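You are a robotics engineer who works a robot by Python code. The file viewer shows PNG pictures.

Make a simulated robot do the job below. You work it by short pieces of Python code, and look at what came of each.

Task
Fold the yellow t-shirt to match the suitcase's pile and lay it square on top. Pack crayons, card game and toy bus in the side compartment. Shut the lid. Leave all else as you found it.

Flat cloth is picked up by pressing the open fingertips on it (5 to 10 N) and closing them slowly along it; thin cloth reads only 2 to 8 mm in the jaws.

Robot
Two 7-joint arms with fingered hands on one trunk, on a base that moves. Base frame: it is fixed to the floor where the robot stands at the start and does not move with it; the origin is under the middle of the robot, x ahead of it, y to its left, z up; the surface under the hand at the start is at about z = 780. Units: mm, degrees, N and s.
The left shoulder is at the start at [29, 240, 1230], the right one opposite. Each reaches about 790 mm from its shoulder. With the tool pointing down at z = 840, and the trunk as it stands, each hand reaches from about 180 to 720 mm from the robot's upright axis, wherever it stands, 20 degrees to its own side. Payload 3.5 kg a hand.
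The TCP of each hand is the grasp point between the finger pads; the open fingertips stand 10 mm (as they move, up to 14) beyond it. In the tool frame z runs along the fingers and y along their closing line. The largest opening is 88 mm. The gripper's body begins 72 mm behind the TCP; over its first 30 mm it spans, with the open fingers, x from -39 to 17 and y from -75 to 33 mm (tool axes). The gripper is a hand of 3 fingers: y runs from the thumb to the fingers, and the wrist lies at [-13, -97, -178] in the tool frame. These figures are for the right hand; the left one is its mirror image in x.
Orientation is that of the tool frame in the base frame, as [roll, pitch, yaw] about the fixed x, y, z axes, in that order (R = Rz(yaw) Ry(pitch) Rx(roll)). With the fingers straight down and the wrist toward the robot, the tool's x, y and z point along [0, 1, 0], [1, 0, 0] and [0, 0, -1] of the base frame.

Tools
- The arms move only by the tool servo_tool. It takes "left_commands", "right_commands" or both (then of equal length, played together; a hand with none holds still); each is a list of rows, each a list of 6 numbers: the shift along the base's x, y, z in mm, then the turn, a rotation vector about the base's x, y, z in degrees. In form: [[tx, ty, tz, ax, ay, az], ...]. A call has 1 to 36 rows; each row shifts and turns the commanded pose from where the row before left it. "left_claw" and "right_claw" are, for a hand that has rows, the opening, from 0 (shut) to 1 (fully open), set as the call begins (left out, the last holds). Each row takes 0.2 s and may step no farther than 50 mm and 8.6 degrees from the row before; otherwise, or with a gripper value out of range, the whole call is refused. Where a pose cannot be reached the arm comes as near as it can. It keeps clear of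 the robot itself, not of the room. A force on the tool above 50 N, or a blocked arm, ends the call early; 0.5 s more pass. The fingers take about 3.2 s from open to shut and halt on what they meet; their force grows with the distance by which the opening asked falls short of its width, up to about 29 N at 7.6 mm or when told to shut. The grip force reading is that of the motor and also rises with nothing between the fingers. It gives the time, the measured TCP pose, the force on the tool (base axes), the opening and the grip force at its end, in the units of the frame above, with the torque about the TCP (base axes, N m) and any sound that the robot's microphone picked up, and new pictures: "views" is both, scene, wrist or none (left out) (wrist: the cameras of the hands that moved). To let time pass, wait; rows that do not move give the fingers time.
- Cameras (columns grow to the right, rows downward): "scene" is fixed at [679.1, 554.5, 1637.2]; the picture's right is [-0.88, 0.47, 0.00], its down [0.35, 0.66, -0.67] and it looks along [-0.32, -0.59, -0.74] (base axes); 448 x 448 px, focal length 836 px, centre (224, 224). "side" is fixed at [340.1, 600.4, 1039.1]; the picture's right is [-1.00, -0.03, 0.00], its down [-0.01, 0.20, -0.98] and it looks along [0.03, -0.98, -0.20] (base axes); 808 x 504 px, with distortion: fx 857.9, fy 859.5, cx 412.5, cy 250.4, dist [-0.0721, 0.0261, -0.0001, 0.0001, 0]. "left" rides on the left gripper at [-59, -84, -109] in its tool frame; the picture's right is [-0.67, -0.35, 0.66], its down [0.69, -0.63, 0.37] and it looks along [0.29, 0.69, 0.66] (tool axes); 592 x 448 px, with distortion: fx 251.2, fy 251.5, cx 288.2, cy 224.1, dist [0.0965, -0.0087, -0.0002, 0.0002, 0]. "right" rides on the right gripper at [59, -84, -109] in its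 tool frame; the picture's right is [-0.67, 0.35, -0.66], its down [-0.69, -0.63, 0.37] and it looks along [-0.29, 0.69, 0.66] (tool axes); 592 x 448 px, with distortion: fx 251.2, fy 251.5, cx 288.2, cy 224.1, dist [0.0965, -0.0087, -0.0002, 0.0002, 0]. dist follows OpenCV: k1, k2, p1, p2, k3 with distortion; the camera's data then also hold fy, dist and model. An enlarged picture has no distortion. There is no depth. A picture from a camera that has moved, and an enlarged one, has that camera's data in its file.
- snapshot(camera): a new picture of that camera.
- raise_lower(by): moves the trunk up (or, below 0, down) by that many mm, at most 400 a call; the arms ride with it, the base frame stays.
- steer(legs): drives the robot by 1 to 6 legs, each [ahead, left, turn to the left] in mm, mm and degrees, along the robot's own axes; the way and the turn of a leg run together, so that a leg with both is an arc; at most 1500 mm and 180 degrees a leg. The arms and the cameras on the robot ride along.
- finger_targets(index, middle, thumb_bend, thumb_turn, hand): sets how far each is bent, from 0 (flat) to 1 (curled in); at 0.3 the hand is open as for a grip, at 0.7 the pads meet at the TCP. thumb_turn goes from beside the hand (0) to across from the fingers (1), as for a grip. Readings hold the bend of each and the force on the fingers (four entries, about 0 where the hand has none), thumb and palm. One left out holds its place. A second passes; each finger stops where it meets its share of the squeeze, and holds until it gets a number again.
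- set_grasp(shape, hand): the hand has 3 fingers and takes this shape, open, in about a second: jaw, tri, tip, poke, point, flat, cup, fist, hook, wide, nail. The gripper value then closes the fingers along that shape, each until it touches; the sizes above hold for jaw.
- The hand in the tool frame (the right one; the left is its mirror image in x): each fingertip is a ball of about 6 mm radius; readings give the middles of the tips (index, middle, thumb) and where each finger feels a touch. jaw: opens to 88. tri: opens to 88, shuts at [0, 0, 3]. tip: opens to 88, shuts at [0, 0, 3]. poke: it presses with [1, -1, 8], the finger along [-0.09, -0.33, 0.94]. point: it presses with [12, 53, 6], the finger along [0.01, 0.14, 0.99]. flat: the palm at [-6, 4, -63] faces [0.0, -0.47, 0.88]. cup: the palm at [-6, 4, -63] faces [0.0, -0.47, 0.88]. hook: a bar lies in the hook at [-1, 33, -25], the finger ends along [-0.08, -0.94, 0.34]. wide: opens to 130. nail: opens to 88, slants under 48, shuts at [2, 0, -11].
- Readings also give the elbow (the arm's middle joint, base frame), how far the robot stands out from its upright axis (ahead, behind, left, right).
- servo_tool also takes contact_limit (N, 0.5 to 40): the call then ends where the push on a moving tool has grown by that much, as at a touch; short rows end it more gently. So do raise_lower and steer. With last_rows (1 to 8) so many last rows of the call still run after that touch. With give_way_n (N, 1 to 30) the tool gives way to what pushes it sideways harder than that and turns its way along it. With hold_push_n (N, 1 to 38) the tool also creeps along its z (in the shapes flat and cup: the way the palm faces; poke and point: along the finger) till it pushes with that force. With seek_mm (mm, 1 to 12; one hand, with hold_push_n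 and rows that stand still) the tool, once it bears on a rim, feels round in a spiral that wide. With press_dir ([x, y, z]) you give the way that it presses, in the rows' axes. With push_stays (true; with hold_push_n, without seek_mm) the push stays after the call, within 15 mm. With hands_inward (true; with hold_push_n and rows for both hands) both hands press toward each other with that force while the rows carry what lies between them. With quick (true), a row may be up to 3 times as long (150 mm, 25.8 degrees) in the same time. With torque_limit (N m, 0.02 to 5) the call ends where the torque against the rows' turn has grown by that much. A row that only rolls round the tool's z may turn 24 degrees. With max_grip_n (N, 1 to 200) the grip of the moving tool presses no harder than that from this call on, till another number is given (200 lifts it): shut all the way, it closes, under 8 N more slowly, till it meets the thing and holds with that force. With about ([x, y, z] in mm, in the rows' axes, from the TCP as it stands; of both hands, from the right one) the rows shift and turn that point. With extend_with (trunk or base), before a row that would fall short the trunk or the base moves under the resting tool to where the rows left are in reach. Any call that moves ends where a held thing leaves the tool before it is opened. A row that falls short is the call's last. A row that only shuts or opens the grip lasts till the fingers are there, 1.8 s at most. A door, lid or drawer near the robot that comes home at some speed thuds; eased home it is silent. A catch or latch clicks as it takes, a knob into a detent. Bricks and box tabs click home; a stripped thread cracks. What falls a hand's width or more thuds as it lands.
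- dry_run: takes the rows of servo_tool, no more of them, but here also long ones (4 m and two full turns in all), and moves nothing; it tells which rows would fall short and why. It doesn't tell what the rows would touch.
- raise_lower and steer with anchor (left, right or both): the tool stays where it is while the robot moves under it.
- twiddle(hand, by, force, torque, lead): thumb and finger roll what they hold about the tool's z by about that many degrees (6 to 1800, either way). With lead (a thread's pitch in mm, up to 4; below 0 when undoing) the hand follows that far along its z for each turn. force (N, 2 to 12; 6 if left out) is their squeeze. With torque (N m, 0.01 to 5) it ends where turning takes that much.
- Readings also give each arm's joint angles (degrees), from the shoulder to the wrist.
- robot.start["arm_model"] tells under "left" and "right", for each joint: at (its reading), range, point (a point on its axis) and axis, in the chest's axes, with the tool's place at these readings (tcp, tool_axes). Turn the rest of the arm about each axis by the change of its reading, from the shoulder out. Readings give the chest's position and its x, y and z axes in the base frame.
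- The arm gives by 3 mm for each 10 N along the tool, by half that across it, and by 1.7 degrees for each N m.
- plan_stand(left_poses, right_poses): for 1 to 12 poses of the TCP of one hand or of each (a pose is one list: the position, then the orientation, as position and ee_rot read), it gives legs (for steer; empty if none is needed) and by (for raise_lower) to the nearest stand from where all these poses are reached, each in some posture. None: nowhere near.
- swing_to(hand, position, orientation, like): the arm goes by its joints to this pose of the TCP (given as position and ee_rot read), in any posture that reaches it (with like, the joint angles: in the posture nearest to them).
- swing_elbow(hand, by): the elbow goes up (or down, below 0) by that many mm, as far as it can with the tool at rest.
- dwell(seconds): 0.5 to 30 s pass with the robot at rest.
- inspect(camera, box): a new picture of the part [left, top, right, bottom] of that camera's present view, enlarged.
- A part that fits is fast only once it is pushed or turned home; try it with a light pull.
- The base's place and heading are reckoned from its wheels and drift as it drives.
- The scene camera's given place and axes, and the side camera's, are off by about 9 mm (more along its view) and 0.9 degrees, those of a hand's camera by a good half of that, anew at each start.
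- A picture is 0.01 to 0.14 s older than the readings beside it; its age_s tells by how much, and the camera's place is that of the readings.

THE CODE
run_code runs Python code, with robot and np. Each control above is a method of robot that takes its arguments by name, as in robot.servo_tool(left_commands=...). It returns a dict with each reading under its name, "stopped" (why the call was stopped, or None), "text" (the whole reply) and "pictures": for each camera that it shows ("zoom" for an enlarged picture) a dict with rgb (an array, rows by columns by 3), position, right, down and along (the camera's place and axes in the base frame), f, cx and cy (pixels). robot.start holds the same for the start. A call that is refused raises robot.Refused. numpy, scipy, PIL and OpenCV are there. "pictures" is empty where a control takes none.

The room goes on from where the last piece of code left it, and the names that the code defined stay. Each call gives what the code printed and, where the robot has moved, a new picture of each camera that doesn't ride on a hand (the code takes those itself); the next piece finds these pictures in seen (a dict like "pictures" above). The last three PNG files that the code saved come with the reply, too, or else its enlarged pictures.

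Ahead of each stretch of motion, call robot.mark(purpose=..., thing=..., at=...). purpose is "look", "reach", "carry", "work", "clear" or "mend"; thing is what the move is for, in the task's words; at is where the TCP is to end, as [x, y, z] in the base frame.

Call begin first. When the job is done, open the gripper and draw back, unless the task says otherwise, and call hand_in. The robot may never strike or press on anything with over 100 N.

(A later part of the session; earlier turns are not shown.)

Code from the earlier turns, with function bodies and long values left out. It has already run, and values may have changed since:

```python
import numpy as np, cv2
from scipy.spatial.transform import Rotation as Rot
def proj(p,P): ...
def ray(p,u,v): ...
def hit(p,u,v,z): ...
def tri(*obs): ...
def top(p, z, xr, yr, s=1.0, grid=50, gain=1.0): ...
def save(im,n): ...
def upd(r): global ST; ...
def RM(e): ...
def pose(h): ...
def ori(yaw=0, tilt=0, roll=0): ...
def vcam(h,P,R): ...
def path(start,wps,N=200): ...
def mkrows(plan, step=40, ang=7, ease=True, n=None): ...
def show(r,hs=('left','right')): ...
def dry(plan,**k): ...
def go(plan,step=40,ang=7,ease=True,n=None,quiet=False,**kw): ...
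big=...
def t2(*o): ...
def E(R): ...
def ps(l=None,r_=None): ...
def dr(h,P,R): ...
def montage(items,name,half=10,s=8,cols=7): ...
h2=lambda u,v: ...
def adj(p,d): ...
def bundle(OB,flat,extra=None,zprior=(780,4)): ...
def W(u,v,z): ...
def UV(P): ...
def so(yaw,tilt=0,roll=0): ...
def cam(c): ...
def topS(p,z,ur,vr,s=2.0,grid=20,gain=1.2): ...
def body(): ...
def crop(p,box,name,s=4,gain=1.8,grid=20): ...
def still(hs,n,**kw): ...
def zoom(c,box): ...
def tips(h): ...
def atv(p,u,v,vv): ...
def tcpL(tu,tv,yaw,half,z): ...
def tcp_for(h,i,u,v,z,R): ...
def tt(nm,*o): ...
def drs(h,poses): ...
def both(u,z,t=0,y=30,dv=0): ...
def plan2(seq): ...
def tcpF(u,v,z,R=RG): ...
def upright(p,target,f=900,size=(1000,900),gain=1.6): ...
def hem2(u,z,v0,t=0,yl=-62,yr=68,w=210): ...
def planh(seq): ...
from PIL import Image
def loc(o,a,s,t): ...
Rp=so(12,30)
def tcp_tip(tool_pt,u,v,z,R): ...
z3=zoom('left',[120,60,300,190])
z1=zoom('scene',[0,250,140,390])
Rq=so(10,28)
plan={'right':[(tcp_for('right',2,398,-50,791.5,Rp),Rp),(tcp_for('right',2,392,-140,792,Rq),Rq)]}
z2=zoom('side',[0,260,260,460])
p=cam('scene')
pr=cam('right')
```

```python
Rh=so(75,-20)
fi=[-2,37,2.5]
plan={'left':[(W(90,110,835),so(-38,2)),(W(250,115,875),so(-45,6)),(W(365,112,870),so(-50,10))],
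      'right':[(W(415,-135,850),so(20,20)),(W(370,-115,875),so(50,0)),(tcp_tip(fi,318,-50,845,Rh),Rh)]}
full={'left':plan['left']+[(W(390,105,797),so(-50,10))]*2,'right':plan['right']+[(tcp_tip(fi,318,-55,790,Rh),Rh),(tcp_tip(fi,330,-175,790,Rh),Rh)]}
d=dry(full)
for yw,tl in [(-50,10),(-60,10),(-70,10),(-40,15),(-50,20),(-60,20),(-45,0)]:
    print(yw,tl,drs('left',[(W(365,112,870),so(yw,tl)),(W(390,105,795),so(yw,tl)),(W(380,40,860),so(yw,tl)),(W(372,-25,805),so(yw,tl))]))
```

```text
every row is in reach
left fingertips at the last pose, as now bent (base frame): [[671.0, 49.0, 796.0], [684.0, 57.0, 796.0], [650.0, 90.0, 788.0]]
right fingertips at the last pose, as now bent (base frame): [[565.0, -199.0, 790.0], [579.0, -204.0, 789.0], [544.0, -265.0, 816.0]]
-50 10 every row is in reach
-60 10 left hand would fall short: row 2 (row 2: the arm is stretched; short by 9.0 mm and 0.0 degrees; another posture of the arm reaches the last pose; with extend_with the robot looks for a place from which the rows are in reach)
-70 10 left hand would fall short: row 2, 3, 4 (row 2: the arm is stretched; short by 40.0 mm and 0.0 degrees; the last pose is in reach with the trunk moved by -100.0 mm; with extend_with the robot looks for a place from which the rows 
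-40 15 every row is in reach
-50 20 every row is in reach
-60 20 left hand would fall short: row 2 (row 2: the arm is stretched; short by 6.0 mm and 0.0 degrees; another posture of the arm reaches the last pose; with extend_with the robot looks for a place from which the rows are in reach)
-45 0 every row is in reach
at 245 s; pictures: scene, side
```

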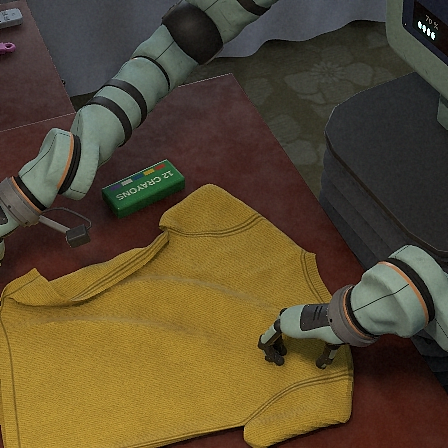

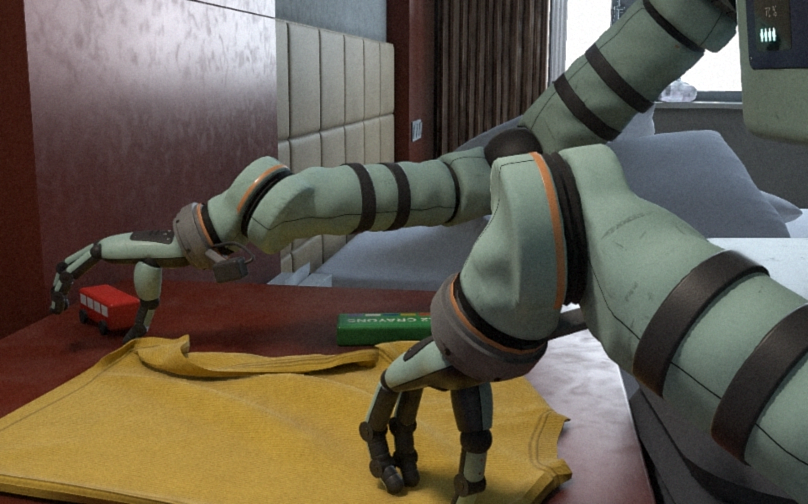

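```python
plan={'left':[(W(90,110,835),so(-38,0)),(W(250,115,870),so(-42,0)),(W(365,110,850),so(-45,0))],
      'right':[(W(415,-135,850),so(20,20)),(W(370,-115,875),so(50,0)),(tcp_tip(fi,318,-50,840,Rh),Rh)]}
d=dry(plan)
robot.mark(purpose='reach',thing='yellow t-shirt',at=list(W(388,105,792)))
r=go(plan)
pl=cam('left'); pr=cam('right'); p=cam('scene')
a=topS(pl,783,(200,500),(-250,280),2.0,50)
b=topS(pr,783,(200,500),(-250,280),2.0,50)
Image.fromarray(np.vstack([a,b])).save('t2.png')
Image.fromarray(topS(p,783,(-90,520),(-330,330),1.6,50)).save('top.png')
print(tips('right'))
```

```text
every row is in reach
left fingertips at the last pose, as now bent (base frame): [[649.0, 58.0, 845.0], [660.0, 67.0, 845.0], [623.0, 98.0, 845.0]]
right fingertips at the last pose, as now bent (base frame): [[567.0, -73.0, 840.0], [581.0, -78.0, 838.0], [546.0, -139.0, 866.0]]
t 247.9 stopped: None
  left [638.4, 78.6, 847.8] [-179.8, 0.0, 38.5] F [0.0, 1.0, 2.4] gap 34.8 grip 0.2
  right [559.4, -105.7, 855.3] [-159.8, 0.1, 158.3] F [0.7, -0.6, 0.0] gap 59.7 grip 0.0
   ["left joints allow a turn about the tool's z of: [30.0, -110.0]", "right joints allow a turn about the tool's z of: [150.0, -40.0]"]
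[[310.8, -49.4, 840.8], [326.2, -53.0, 839.2], [297.6, -116.3, 865.9]]
at 248 s; pictures: scene, side, t2.png, top.png
```

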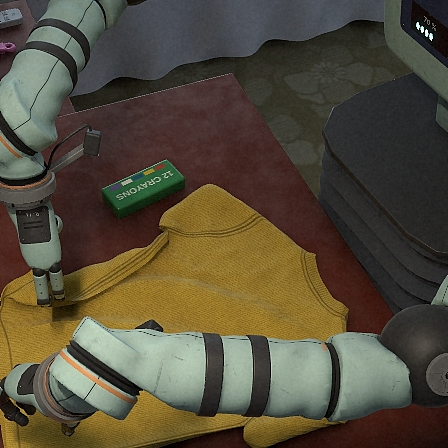

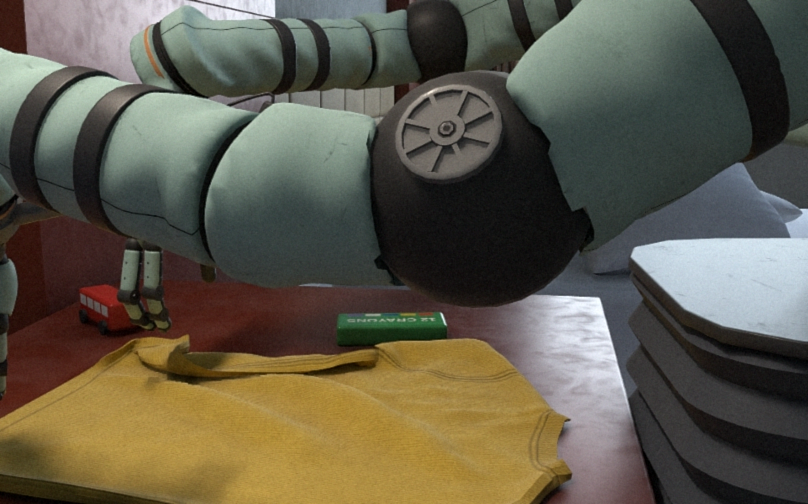

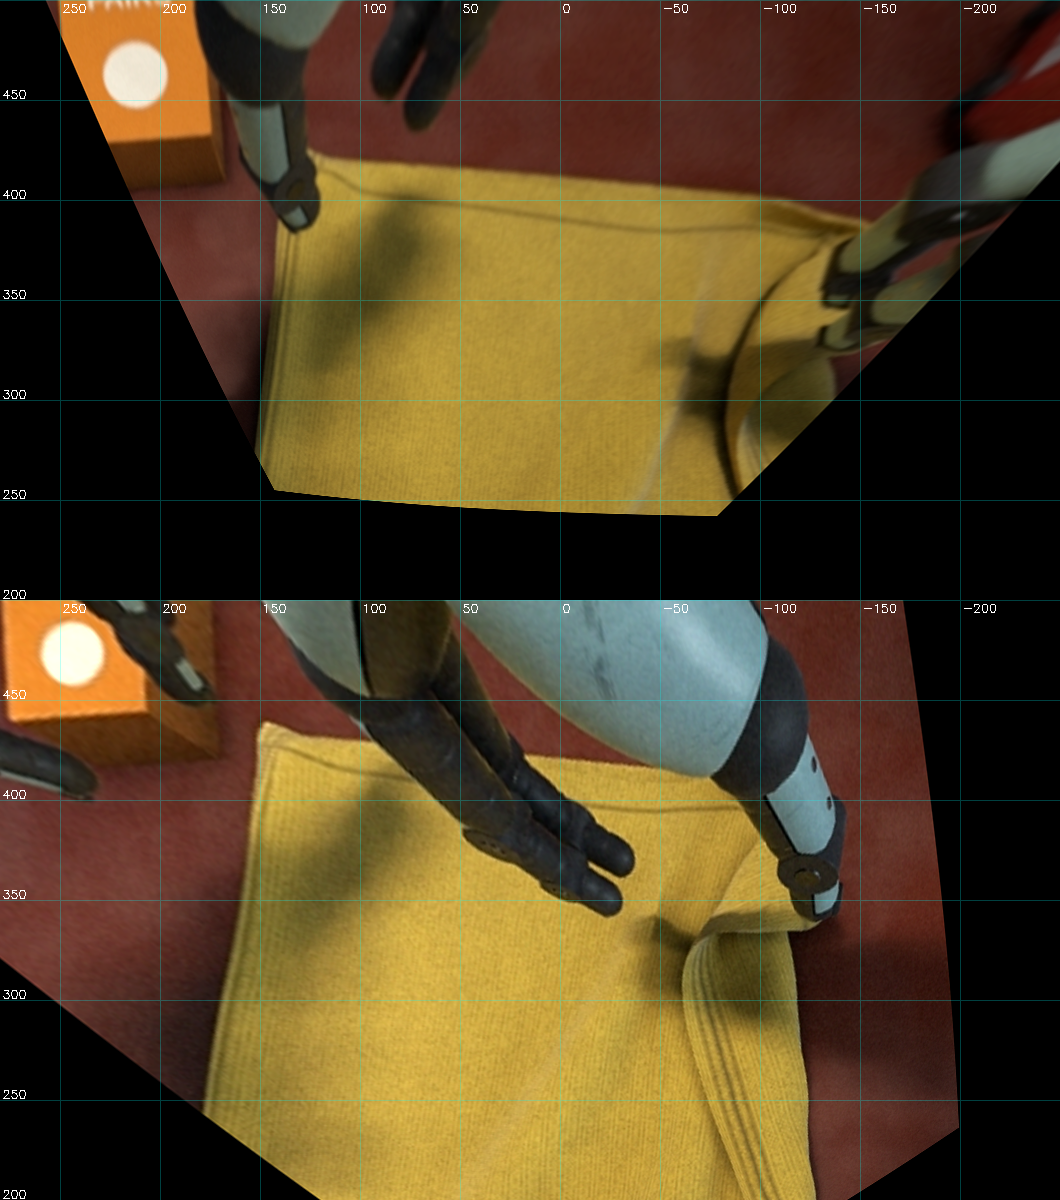

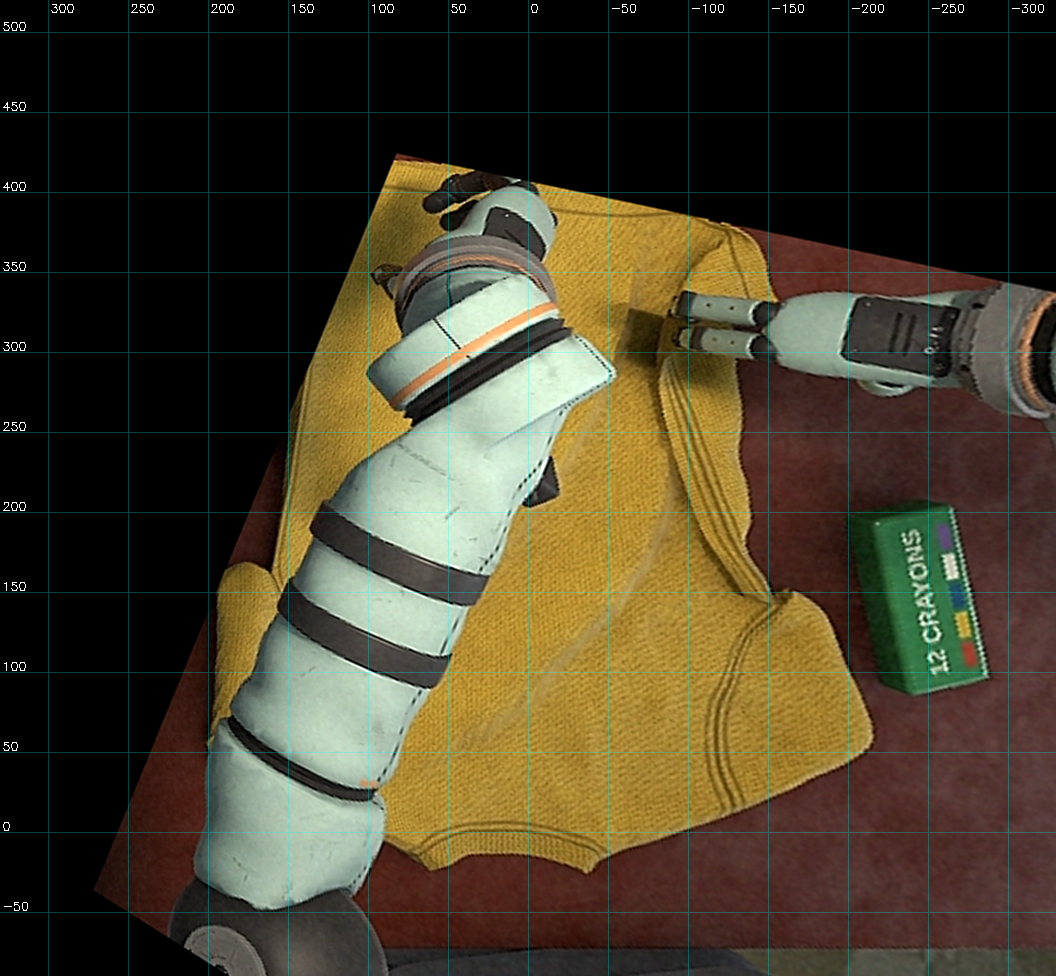

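```python
plan={'left':[(W(388,116,815),so(-45,0)),(W(391,117,796),so(-45,0))],
      'right':[(tcp_for('right',0,308,-42,820,Rh),Rh),(tcp_for('right',0,306,-40,808,Rh),Rh)]}
r=go(plan,step=20)
d=(W(391,135,0)-W(391,117,0))/4
r=robot.servo_tool(left_commands=[[0]*6]*4+[[d[0],d[1],0,0,0,0]]*4+[[0]*6],hold_push_n=5,push_stays=True); upd(r); show(r)
robot.mark(purpose='mend',thing='yellow t-shirt',at=list(tcp_for('right',0,325,-150,792,Rh)))
plan={'right':[(tcp_for('right',0,306,-50,792,Rh),Rh),(tcp_for('right',0,312,-100,791.5,Rh),Rh),(tcp_for('right',0,328,-150,792,Rh),Rh)]}
r=go(plan,step=14)
print(tips('right'))
p=cam('scene')
Image.fromarray(topS(p,783,(-90,520),(-330,330),1.6,50)).save('top.png')
z2=zoom('side',[0,260,400,460]); big(z2,'z2.png',1.3)
```

```text
t 249.8 stopped: None
  left [664.7, 82.6, 796.1] [-179.9, -0.1, 38.6] F [0.4, -1.4, 0.6] gap 34.8 grip 0.0
  right [555.4, -95.5, 821.6] [-160.0, -0.1, 158.6] F [0.9, -0.6, 1.5] gap 59.7 grip 0.0
   ["left joints allow a turn about the tool's z of: [0.0, -90.0]", "right joints allow a turn about the tool's z of: [140.0, -40.0]"]
t 252.1 stopped: None
  left [667.3, 100.0, 791.5] [179.8, 0.0, 38.6] F [0.2, -2.2, 5.0] gap 34.6 grip 0.1
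  right [555.2, -95.8, 821.7] [-160.1, -0.1, 158.6] F [0.9, -0.7, 1.5] gap 59.7 grip 0.1
   ["left joints allow a turn about the tool's z of: [0.0, -90.0]"]
t 254.8 stopped: None
  right [565.5, -208.1, 806.2] [-160.1, -0.1, 158.6] F [1.3, 0.7, -0.5] gap 59.7 grip 0.0
   ["right joints allow a turn about the tool's z of: [160.0, -40.0]"]
[[328.2, -150.3, 791.9], [343.6, -153.9, 790.2], [315.4, -217.5, 816.6]]
at 255 s; pictures: scene, side, top.png, z2.png
```

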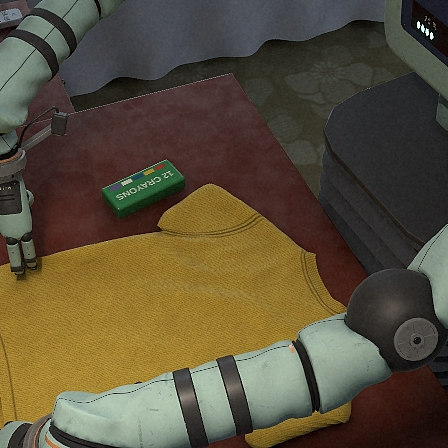

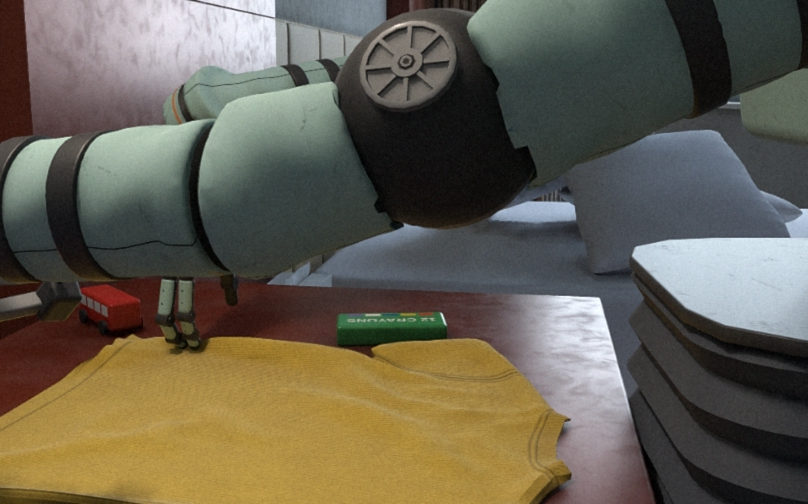

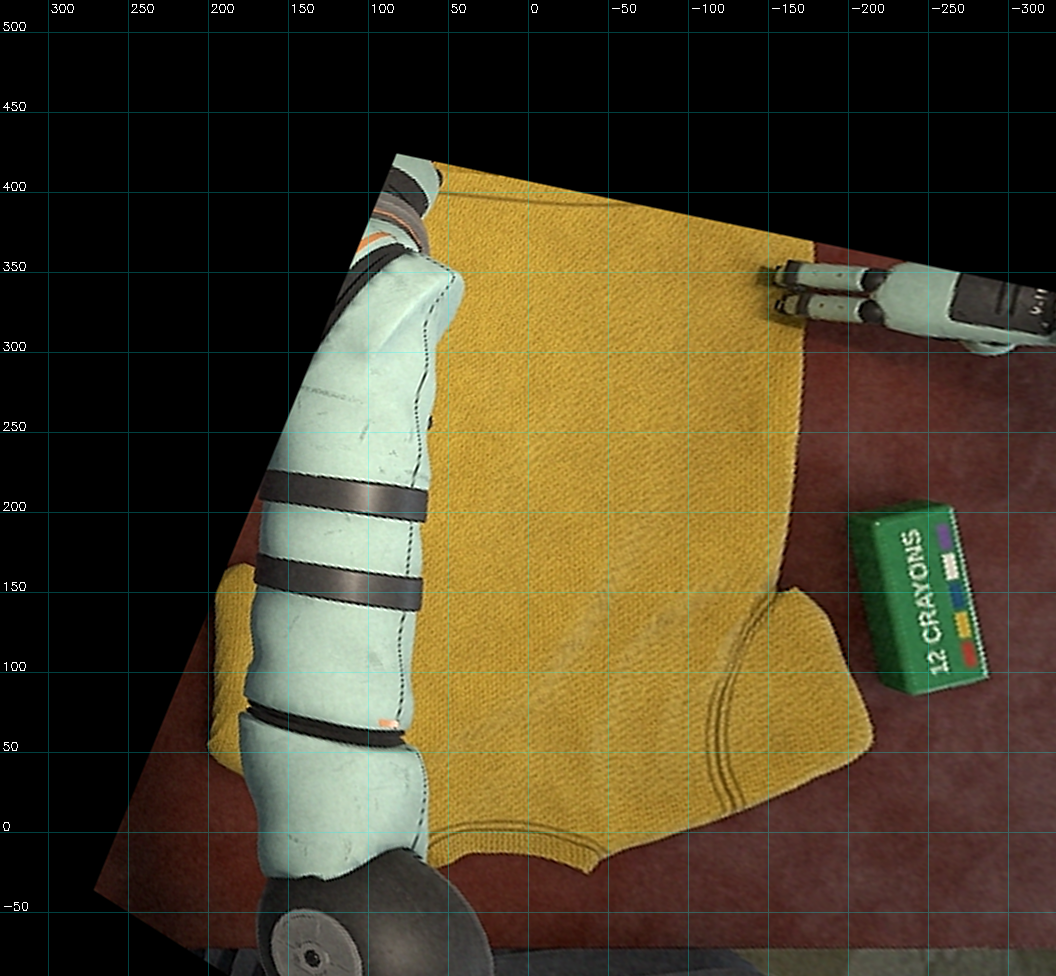

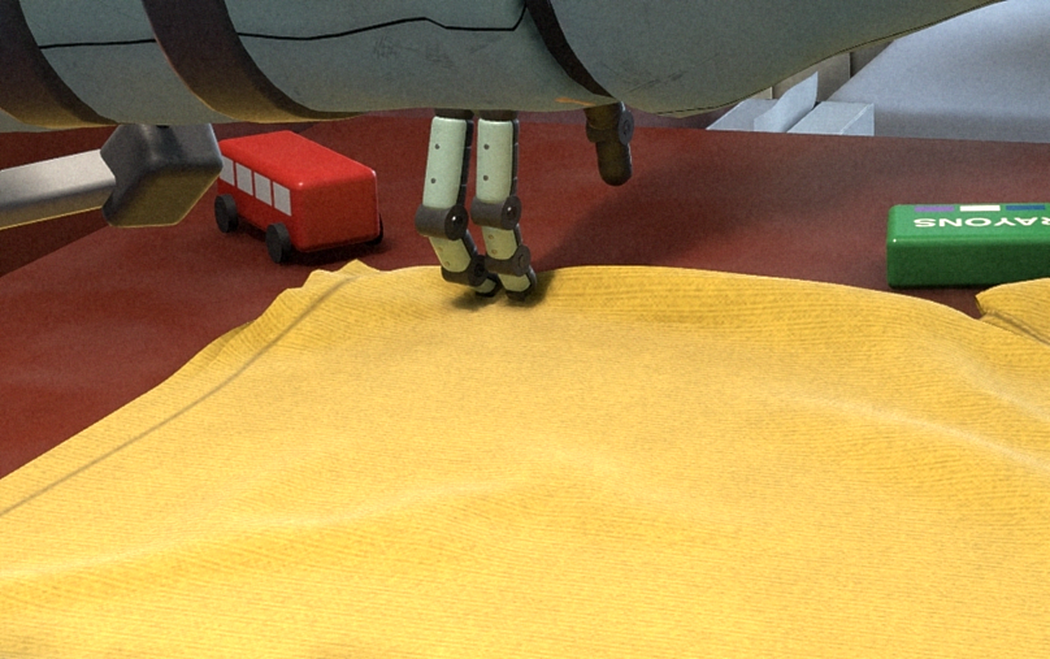

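```python
Rs=so(75,0)
app={'right':[(W(310,-165,850),so(75,-15)),(W(150,20,865),so(75,0)),(W(80,170,845),Rs),(W(77,178,802),Rs)]}
d=dry(app)
def arc(a,b,h,z0,z1,R_a,R_b,n=6):
    from scipy.spatial.transform import Slerp
    sl=Slerp([0,1],Rot.concatenate([R_a,R_b]))
    out=[]
    for k in range(1,n+1):
        f=k/n; c=(1-np.cos(np.pi*f))/2
        out.append((W(a[0]+(b[0]-a[0])*c,a[1]+(b[1]-a[1])*c,z0+(z1-z0)*f+h*np.sin(np.pi*f)**0.8 if k<n else z1),sl(c)))
    return out
Pl,Rl=pose('left')
fl=arc((391,135),(386,45),38,791,806,so(-45,0),so(-45,0))
fr=arc((77,178),(70,36),62,794,812,Rs,Rs)
d=dry({'left':[(Pl,Rl)]*4+fl,'right':app['right']+fr})
```

```text
every row is in reach
right fingertips at the last pose, as now bent (base frame): [[368.0, 214.0, 799.0], [383.0, 209.0, 798.0], [346.0, 143.0, 800.0]]
every row is in reach
left fingertips at the last pose, as now bent (base frame): [[662.0, -10.0, 801.0], [673.0, -1.0, 801.0], [636.0, 31.0, 801.0]]
right fingertips at the last pose, as now bent (base frame): [[345.0, 74.0, 809.0], [360.0, 69.0, 808.0], [323.0, 3.0, 810.0]]
at 255 s; pictures: scene, side
```

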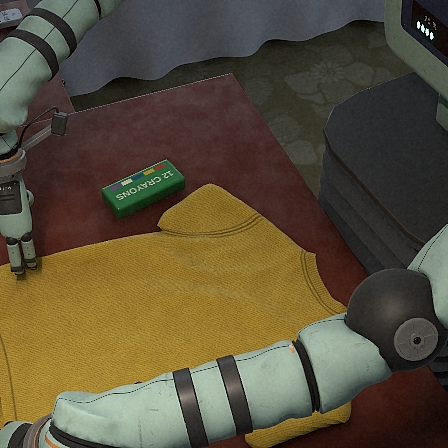

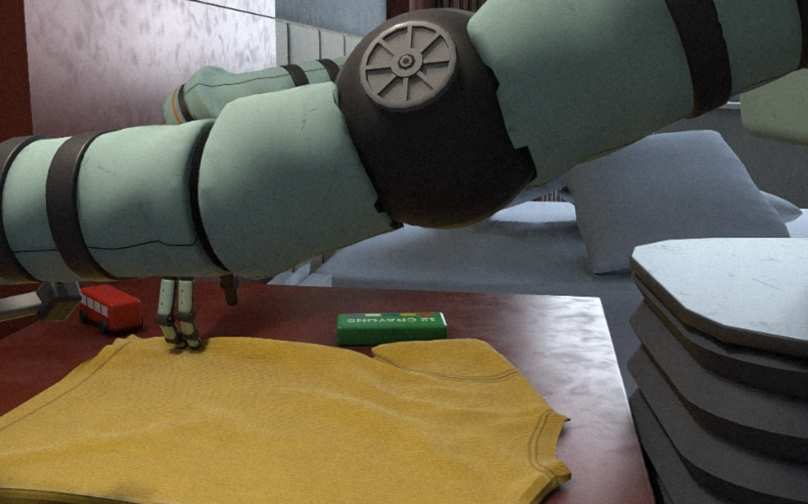

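```python
app={'right':[(W(310,-165,850),so(75,-15)),(W(150,20,865),so(75,0)),(W(84,160,845),Rs),(W(80,171,800),Rs)]}
robot.mark(purpose='reach',thing='yellow t-shirt',at=list(W(80,171,793)))
r=go(app,right_claw=0.38)
r=still(['left','right'],6,hold_push_n=7)
pr=cam('right'); big(pr,'r0.png',2)
r=still(['left','right'],9,hold_push_n=7,left_claw=0,right_claw=0)
p=cam('scene')
Image.fromarray(topS(p,783,(-90,520),(-330,330),1.6,50)).save('top.png')
pl=cam('left'); pr=cam('right')
Image.fromarray(np.hstack([pl['rgb'],pr['rgb']])).resize((1776,672)).save('lr.png')
```

```text
t 258.4 stopped: None
  right [361.7, 172.5, 800.0] [-179.8, 0.0, 158.3] F [1.7, 0.7, 0.4] gap 34.8 grip 0.0
   ["right joints allow a turn about the tool's z of: [60.0, -80.0]"]
t 260.1 stopped: None
  left [667.0, 100.8, 791.0] [179.8, 0.0, 38.6] F [1.4, 0.1, 6.2] gap 35.9 grip 0.2
  right [361.7, 172.1, 791.7] [179.9, 0.1, 158.3] F [0.8, 0.7, 6.6] gap 33.2 grip 0.1
   ["left joints allow a turn about the tool's z of: [0.0, -80.0]", "right joints allow a turn about the tool's z of: [60.0, -80.0]"]
t 264.1 stopped: None
  left [666.0, 100.8, 791.4] [179.9, 0.0, 38.6] F [-1.5, -0.5, 7.3] gap 0.0 grip 29.2
  right [361.6, 171.5, 792.3] [-180.0, 0.1, 158.3] F [1.5, 0.3, 6.6] gap 0.0 grip 28.9
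   ["left joints allow a turn about the tool's z of: [0.0, -80.0]", "right joints allow a turn about the tool's z of: [60.0, -80.0]"]
at 264 s; pictures: scene, side, r0.png, top.png, lr.png
```

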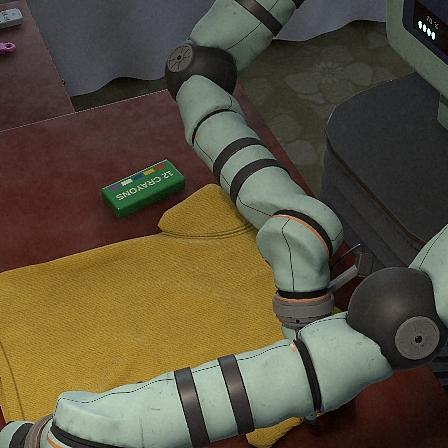

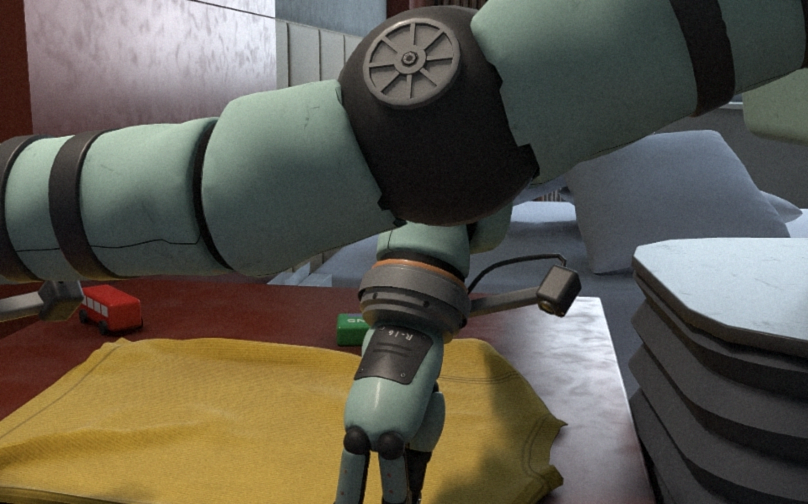

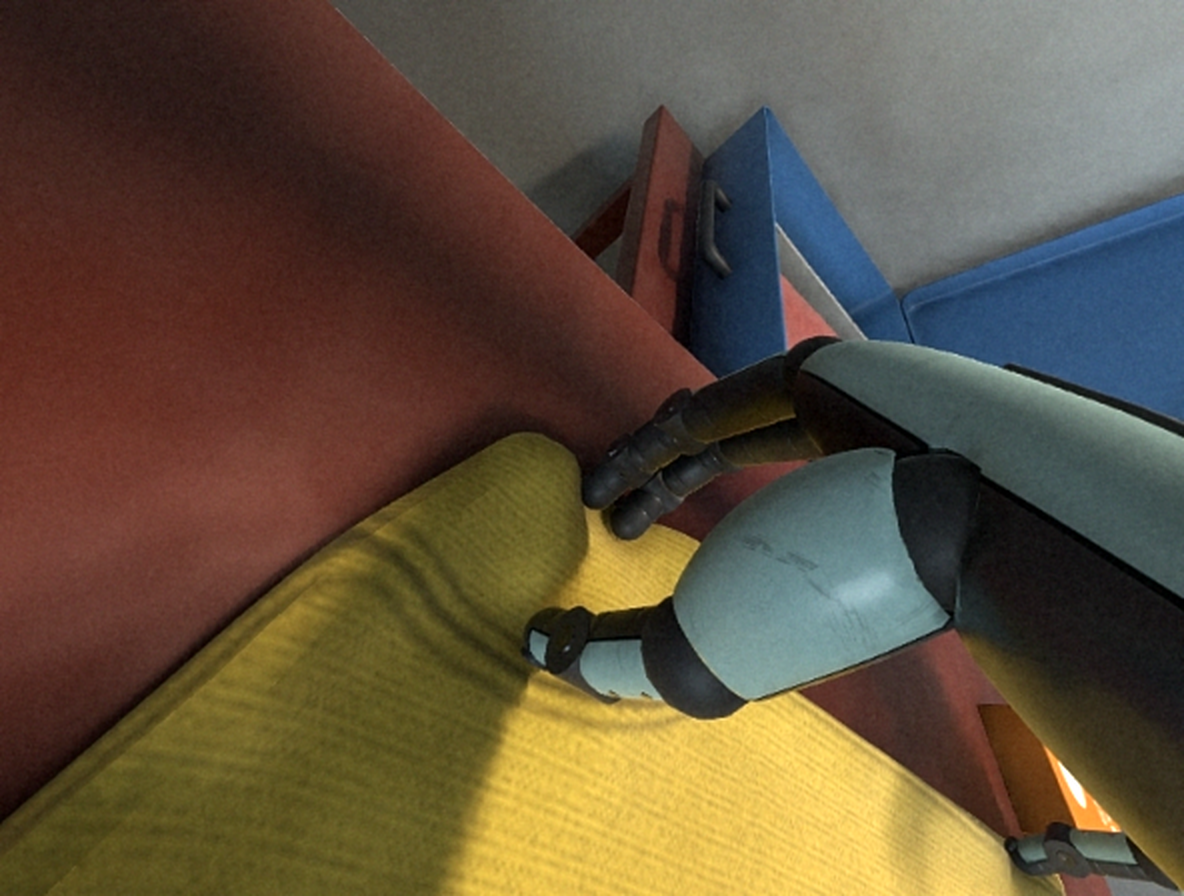

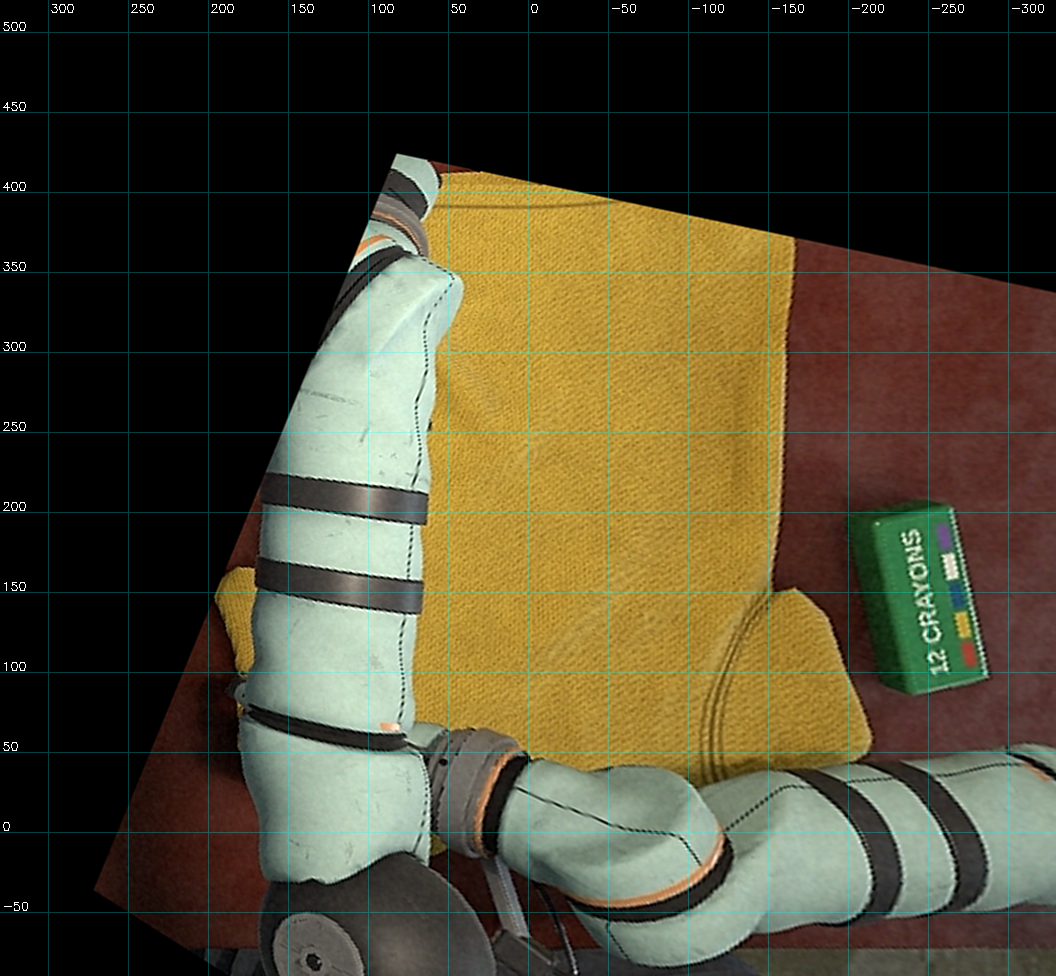

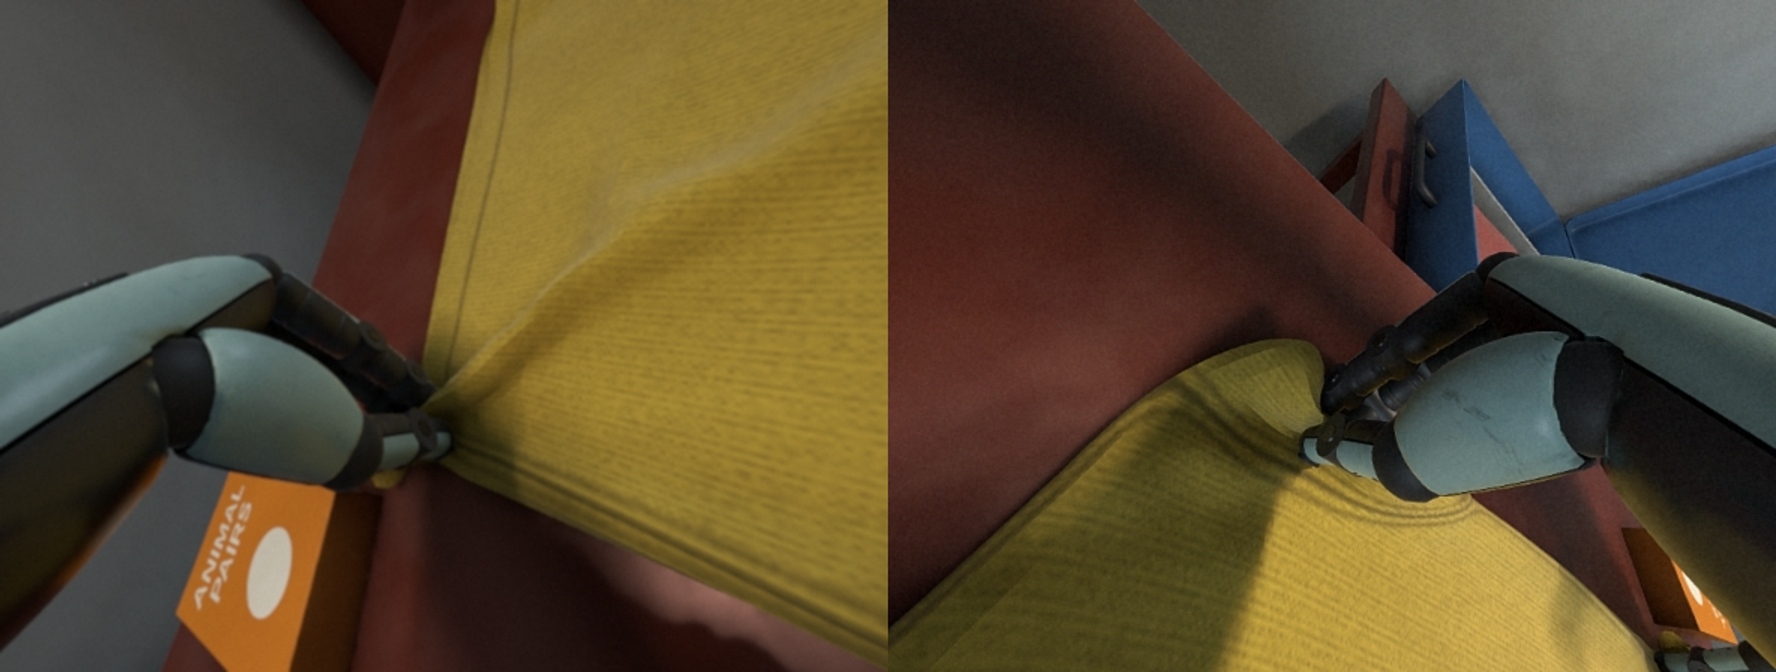

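```python
fl=arc((390,135),(389,62),32,792,803,so(-45,0),so(-45,0))
fr=arc((80,171),(78,44),54,792,808,Rs,Rs)
d=dry({'left':fl,'right':fr})
robot.mark(purpose='work',thing='yellow t-shirt',at=list(fl[-1][0]))
r=go({'left':fl,'right':fr},step=16)
p=cam('scene')
Image.fromarray(topS(p,787,(-90,520),(-330,330),1.6,50)).save('top.png')
pl=cam('left'); pr=cam('right')
Image.fromarray(np.hstack([pl['rgb'],pr['rgb']])).resize((1776,672)).save('lr.png')
a=topS(pl,787,(-50,480),(-60,220),1.8,20)
b=topS(pr,787,(-50,480),(-60,220),1.8,20)
Image.fromarray(np.hstack([a,b])).save('t2.png')
```

```text
every row is in reach
left fingertips at the last pose, as now bent (base frame): [[655.0, 22.0, 796.0], [666.0, 31.0, 796.0], [650.0, 35.0, 797.0]]
right fingertips at the last pose, as now bent (base frame): [[342.0, 49.0, 802.0], [359.0, 45.0, 802.0], [343.0, 36.0, 802.0]]
t 267.6 stopped: None
  left [656.9, 28.3, 800.4] [-179.9, 0.0, 38.6] F [0.6, -1.4, 2.6] gap 0.0 grip 28.8
  right [345.7, 44.8, 805.1] [-179.8, 0.0, 158.8] F [-0.7, -0.4, 0.2] gap 0.0 grip 28.7
   ["left joints allow a turn about the tool's z of: [0.0, -80.0]", "right joints allow a turn about the tool's z of: [80.0, -130.0]"]
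at 268 s; pictures: scene, side, top.png, lr.png, t2.png
```

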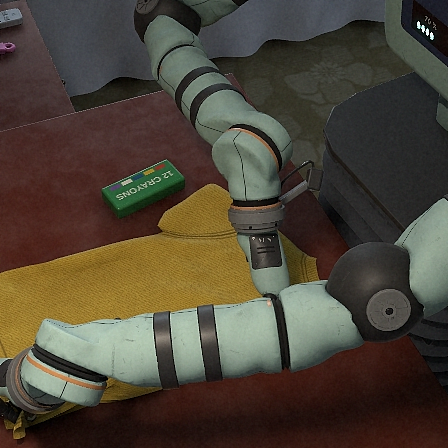

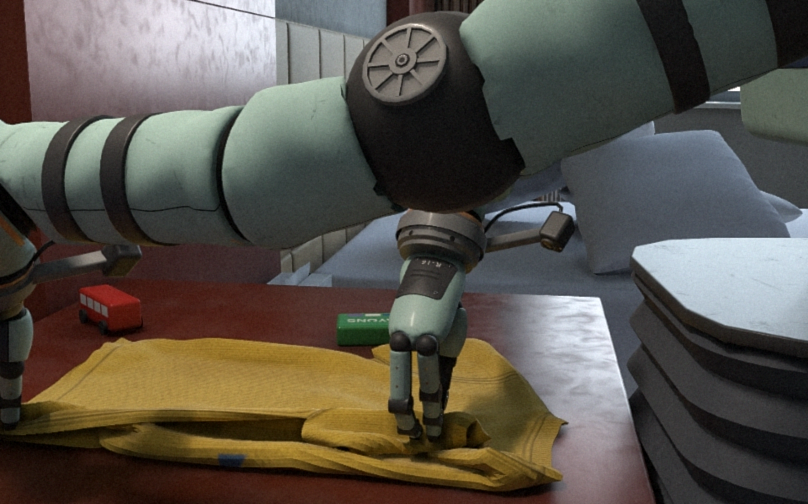

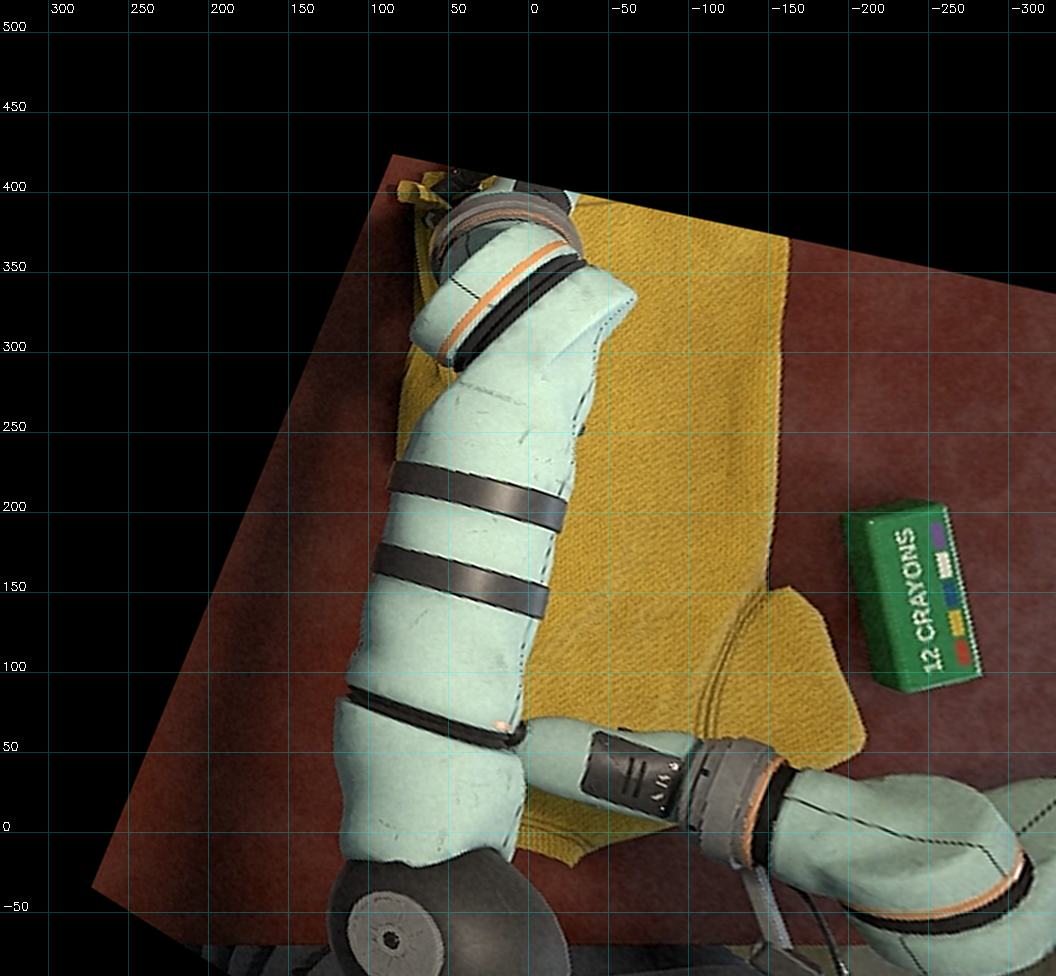

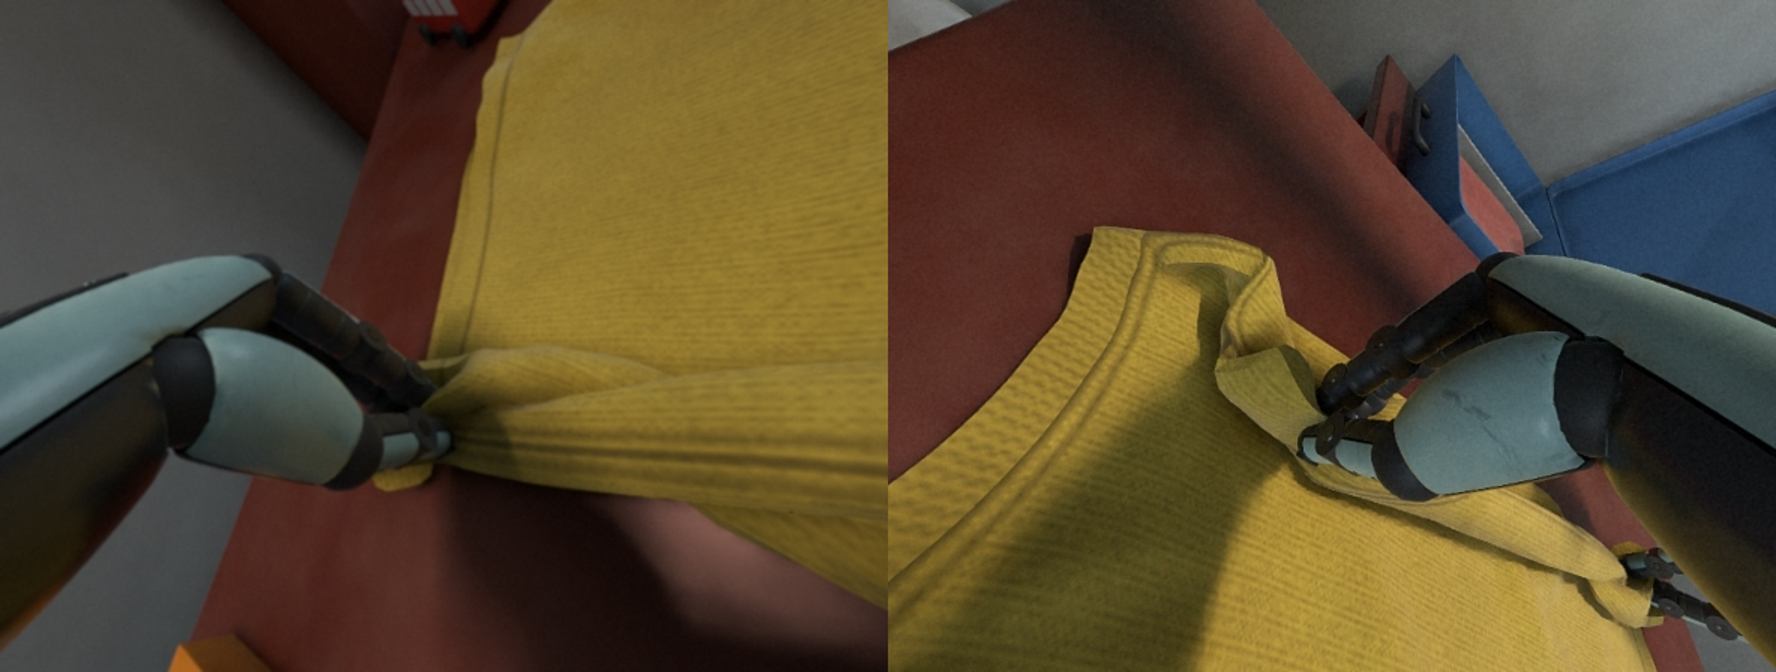

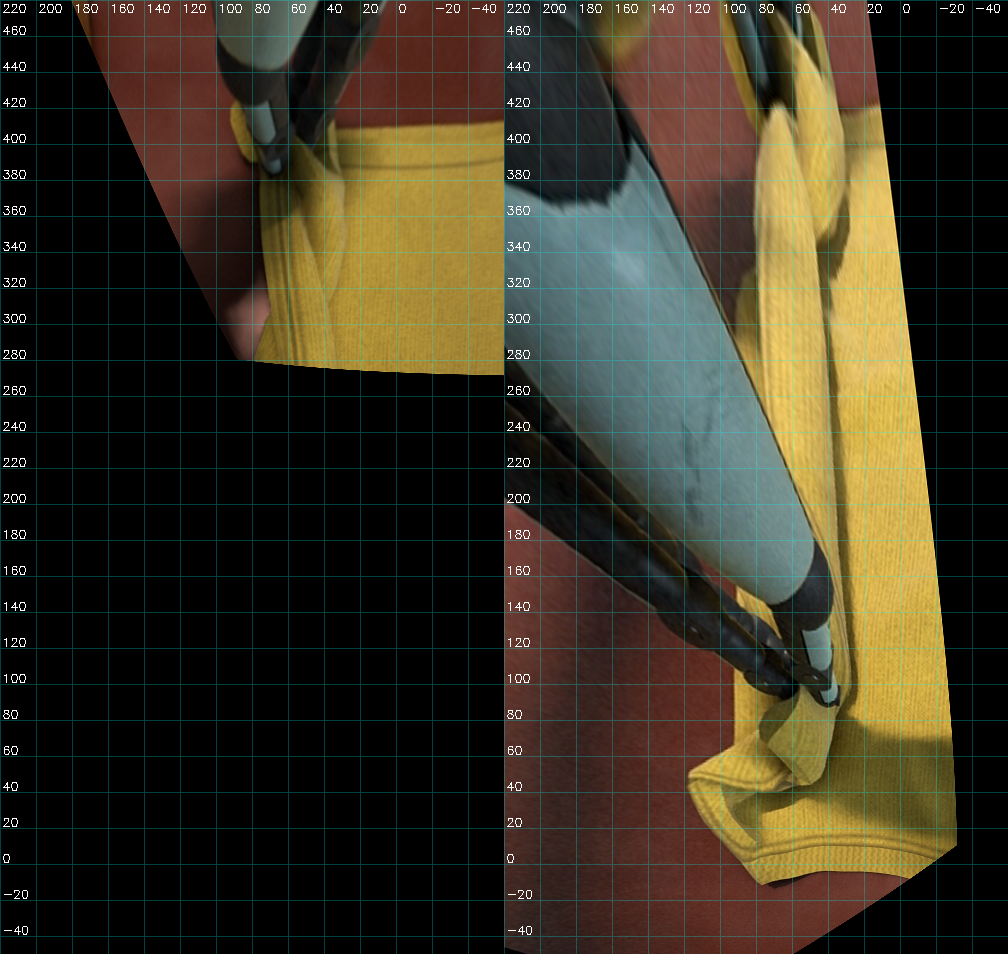

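```python
uh=(W(1,0,0)-W(0,0,0)); vh=(W(0,1,0)-W(0,0,0))
def ru(a): return Rot.from_rotvec(np.radians(a)*uh)
def rv(a): return Rot.from_rotvec(np.radians(a)*vh)
for yw,tl,ph in [(-55,10,15),(-55,15,25),(-45,15,25),(-45,20,35),(-60,15,20)]:
    Ra=ru(ph)*so(yw,tl)
    print(yw,tl,ph,drs('left',[(W(388,85,865),ru(ph/2)*so((yw-45)/2,tl/2)),(W(388,62,840),Ra),(W(388,55,808),Ra),(W(388,5,806),Ra)]))
print(drs('right',[(W(78,90,895),so(75,10)),(W(78,55,860),so(80,25)),(W(78,40,815),so(80,30))]))
```

```text
-55 10 15 every row is in reach
-55 15 25 every row is in reach
-45 15 25 every row is in reach
-45 20 35 every row is in reach
-60 15 20 every row is in reach
every row is in reach
at 268 s; pictures: scene, side
```

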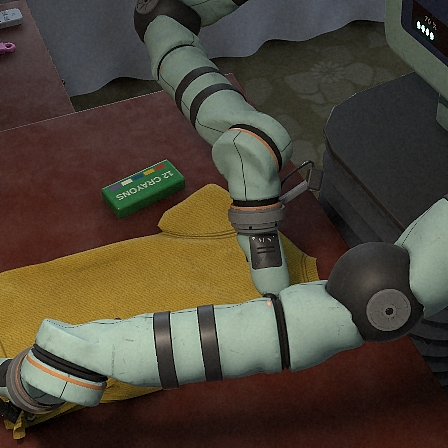

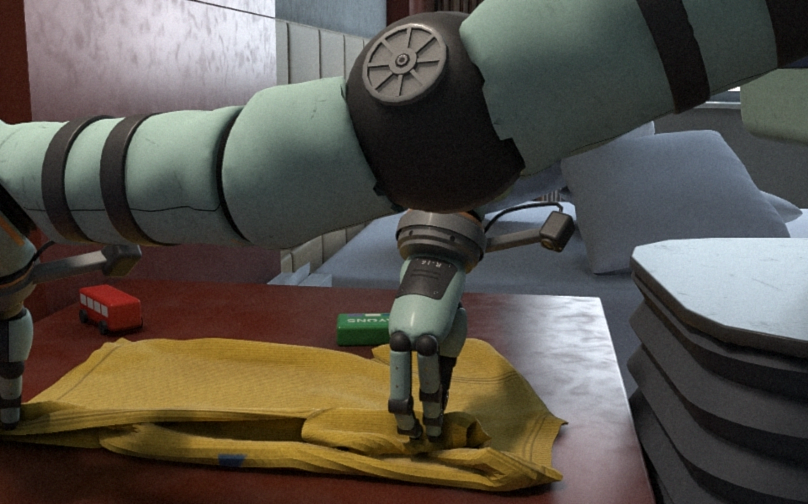

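```python
for yw,tl,ph in [(-50,10,35),(-50,12,40),(-40,12,40),(-55,10,30)]:
    Ra=ru(ph)*so(yw,tl)
    print(yw,tl,ph,np.round(so(0).inv().apply(Ra.apply([0,0,1])),2),drs('left',[(W(388,72,865),ru(ph*.6)*so(yw,tl*.6)),(W(388,58,840),Ra),(W(388,50,808),Ra),(W(388,5,806),Ra)]))
plan={'left':[(W(389,72,835),ru(10)*so(-47,3)),(W(388,74,862),ru(22)*so(-50,7))],
      'right':[(W(78,68,850),so(77,8)),(W(77,78,888),so(80,16))]}
d=dry(plan)
robot.mark(purpose='mend',thing='yellow t-shirt',at=list(plan['left'][-1][0]))
r=go(plan,step=18)
pl=cam('left'); pr=cam('right')
Image.fromarray(np.hstack([pl['rgb'],pr['rgb']])).resize((1776,672)).save('lr.png')
z2=zoom('side',[0,204,600,504]); big(z2,'z2.png',1.6)
```

```text
-50 10 35 [0.46 0.11 0.88] left hand would fall short: row 4 (row 4: the arm is stretched; short by 10.0 mm and 0.0 degrees; the last pose is in reach with the trunk moved by -100.0 mm; with extend_with the robot looks for a place from which the rows are in
-50 12 40 [0.51 0.13 0.85] left hand would fall short: row 4 (row 4: the arm is stretched; short by 12.0 mm and 0.0 degrees; the last pose is in reach with the trunk moved by -100.0 mm; with extend_with the robot looks for a place from which the rows are in
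-40 12 40 [0.53 0.16 0.84] every row is in reach
-55 10 30 [0.37 0.1  0.92] left hand would fall short: row 4 (row 4: the arm is stretched; short by 12.0 mm and 0.0 degrees; the last pose is in reach with the trunk moved by -100.0 mm; with extend_with the robot looks for a place from which the rows are in
every row is in reach
left fingertips at the last pose, as now bent (base frame): [[655.0, 36.0, 856.0], [667.0, 43.0, 860.0], [652.0, 47.0, 860.0]]
right fingertips at the last pose, as now bent (base frame): [[344.0, 83.0, 885.0], [358.0, 82.0, 886.0], [346.0, 71.0, 882.0]]
t 270.1 stopped: None
  left [657.4, 40.0, 861.7] [-170.1, -14.0, 31.6] F [-0.4, -0.9, 0.7] gap 0.0 grip 28.6
  right [349.2, 79.1, 888.1] [163.9, -0.2, 163.5] F [-0.3, 0.6, -2.8] gap 0.0 grip 29.3
   ["left joints allow a turn about the tool's z of: [20.0, -90.0]", "right joints allow a turn about the tool's z of: [80.0, -190.0]"]
at 271 s; pictures: scene, side, lr.png, z2.png
```

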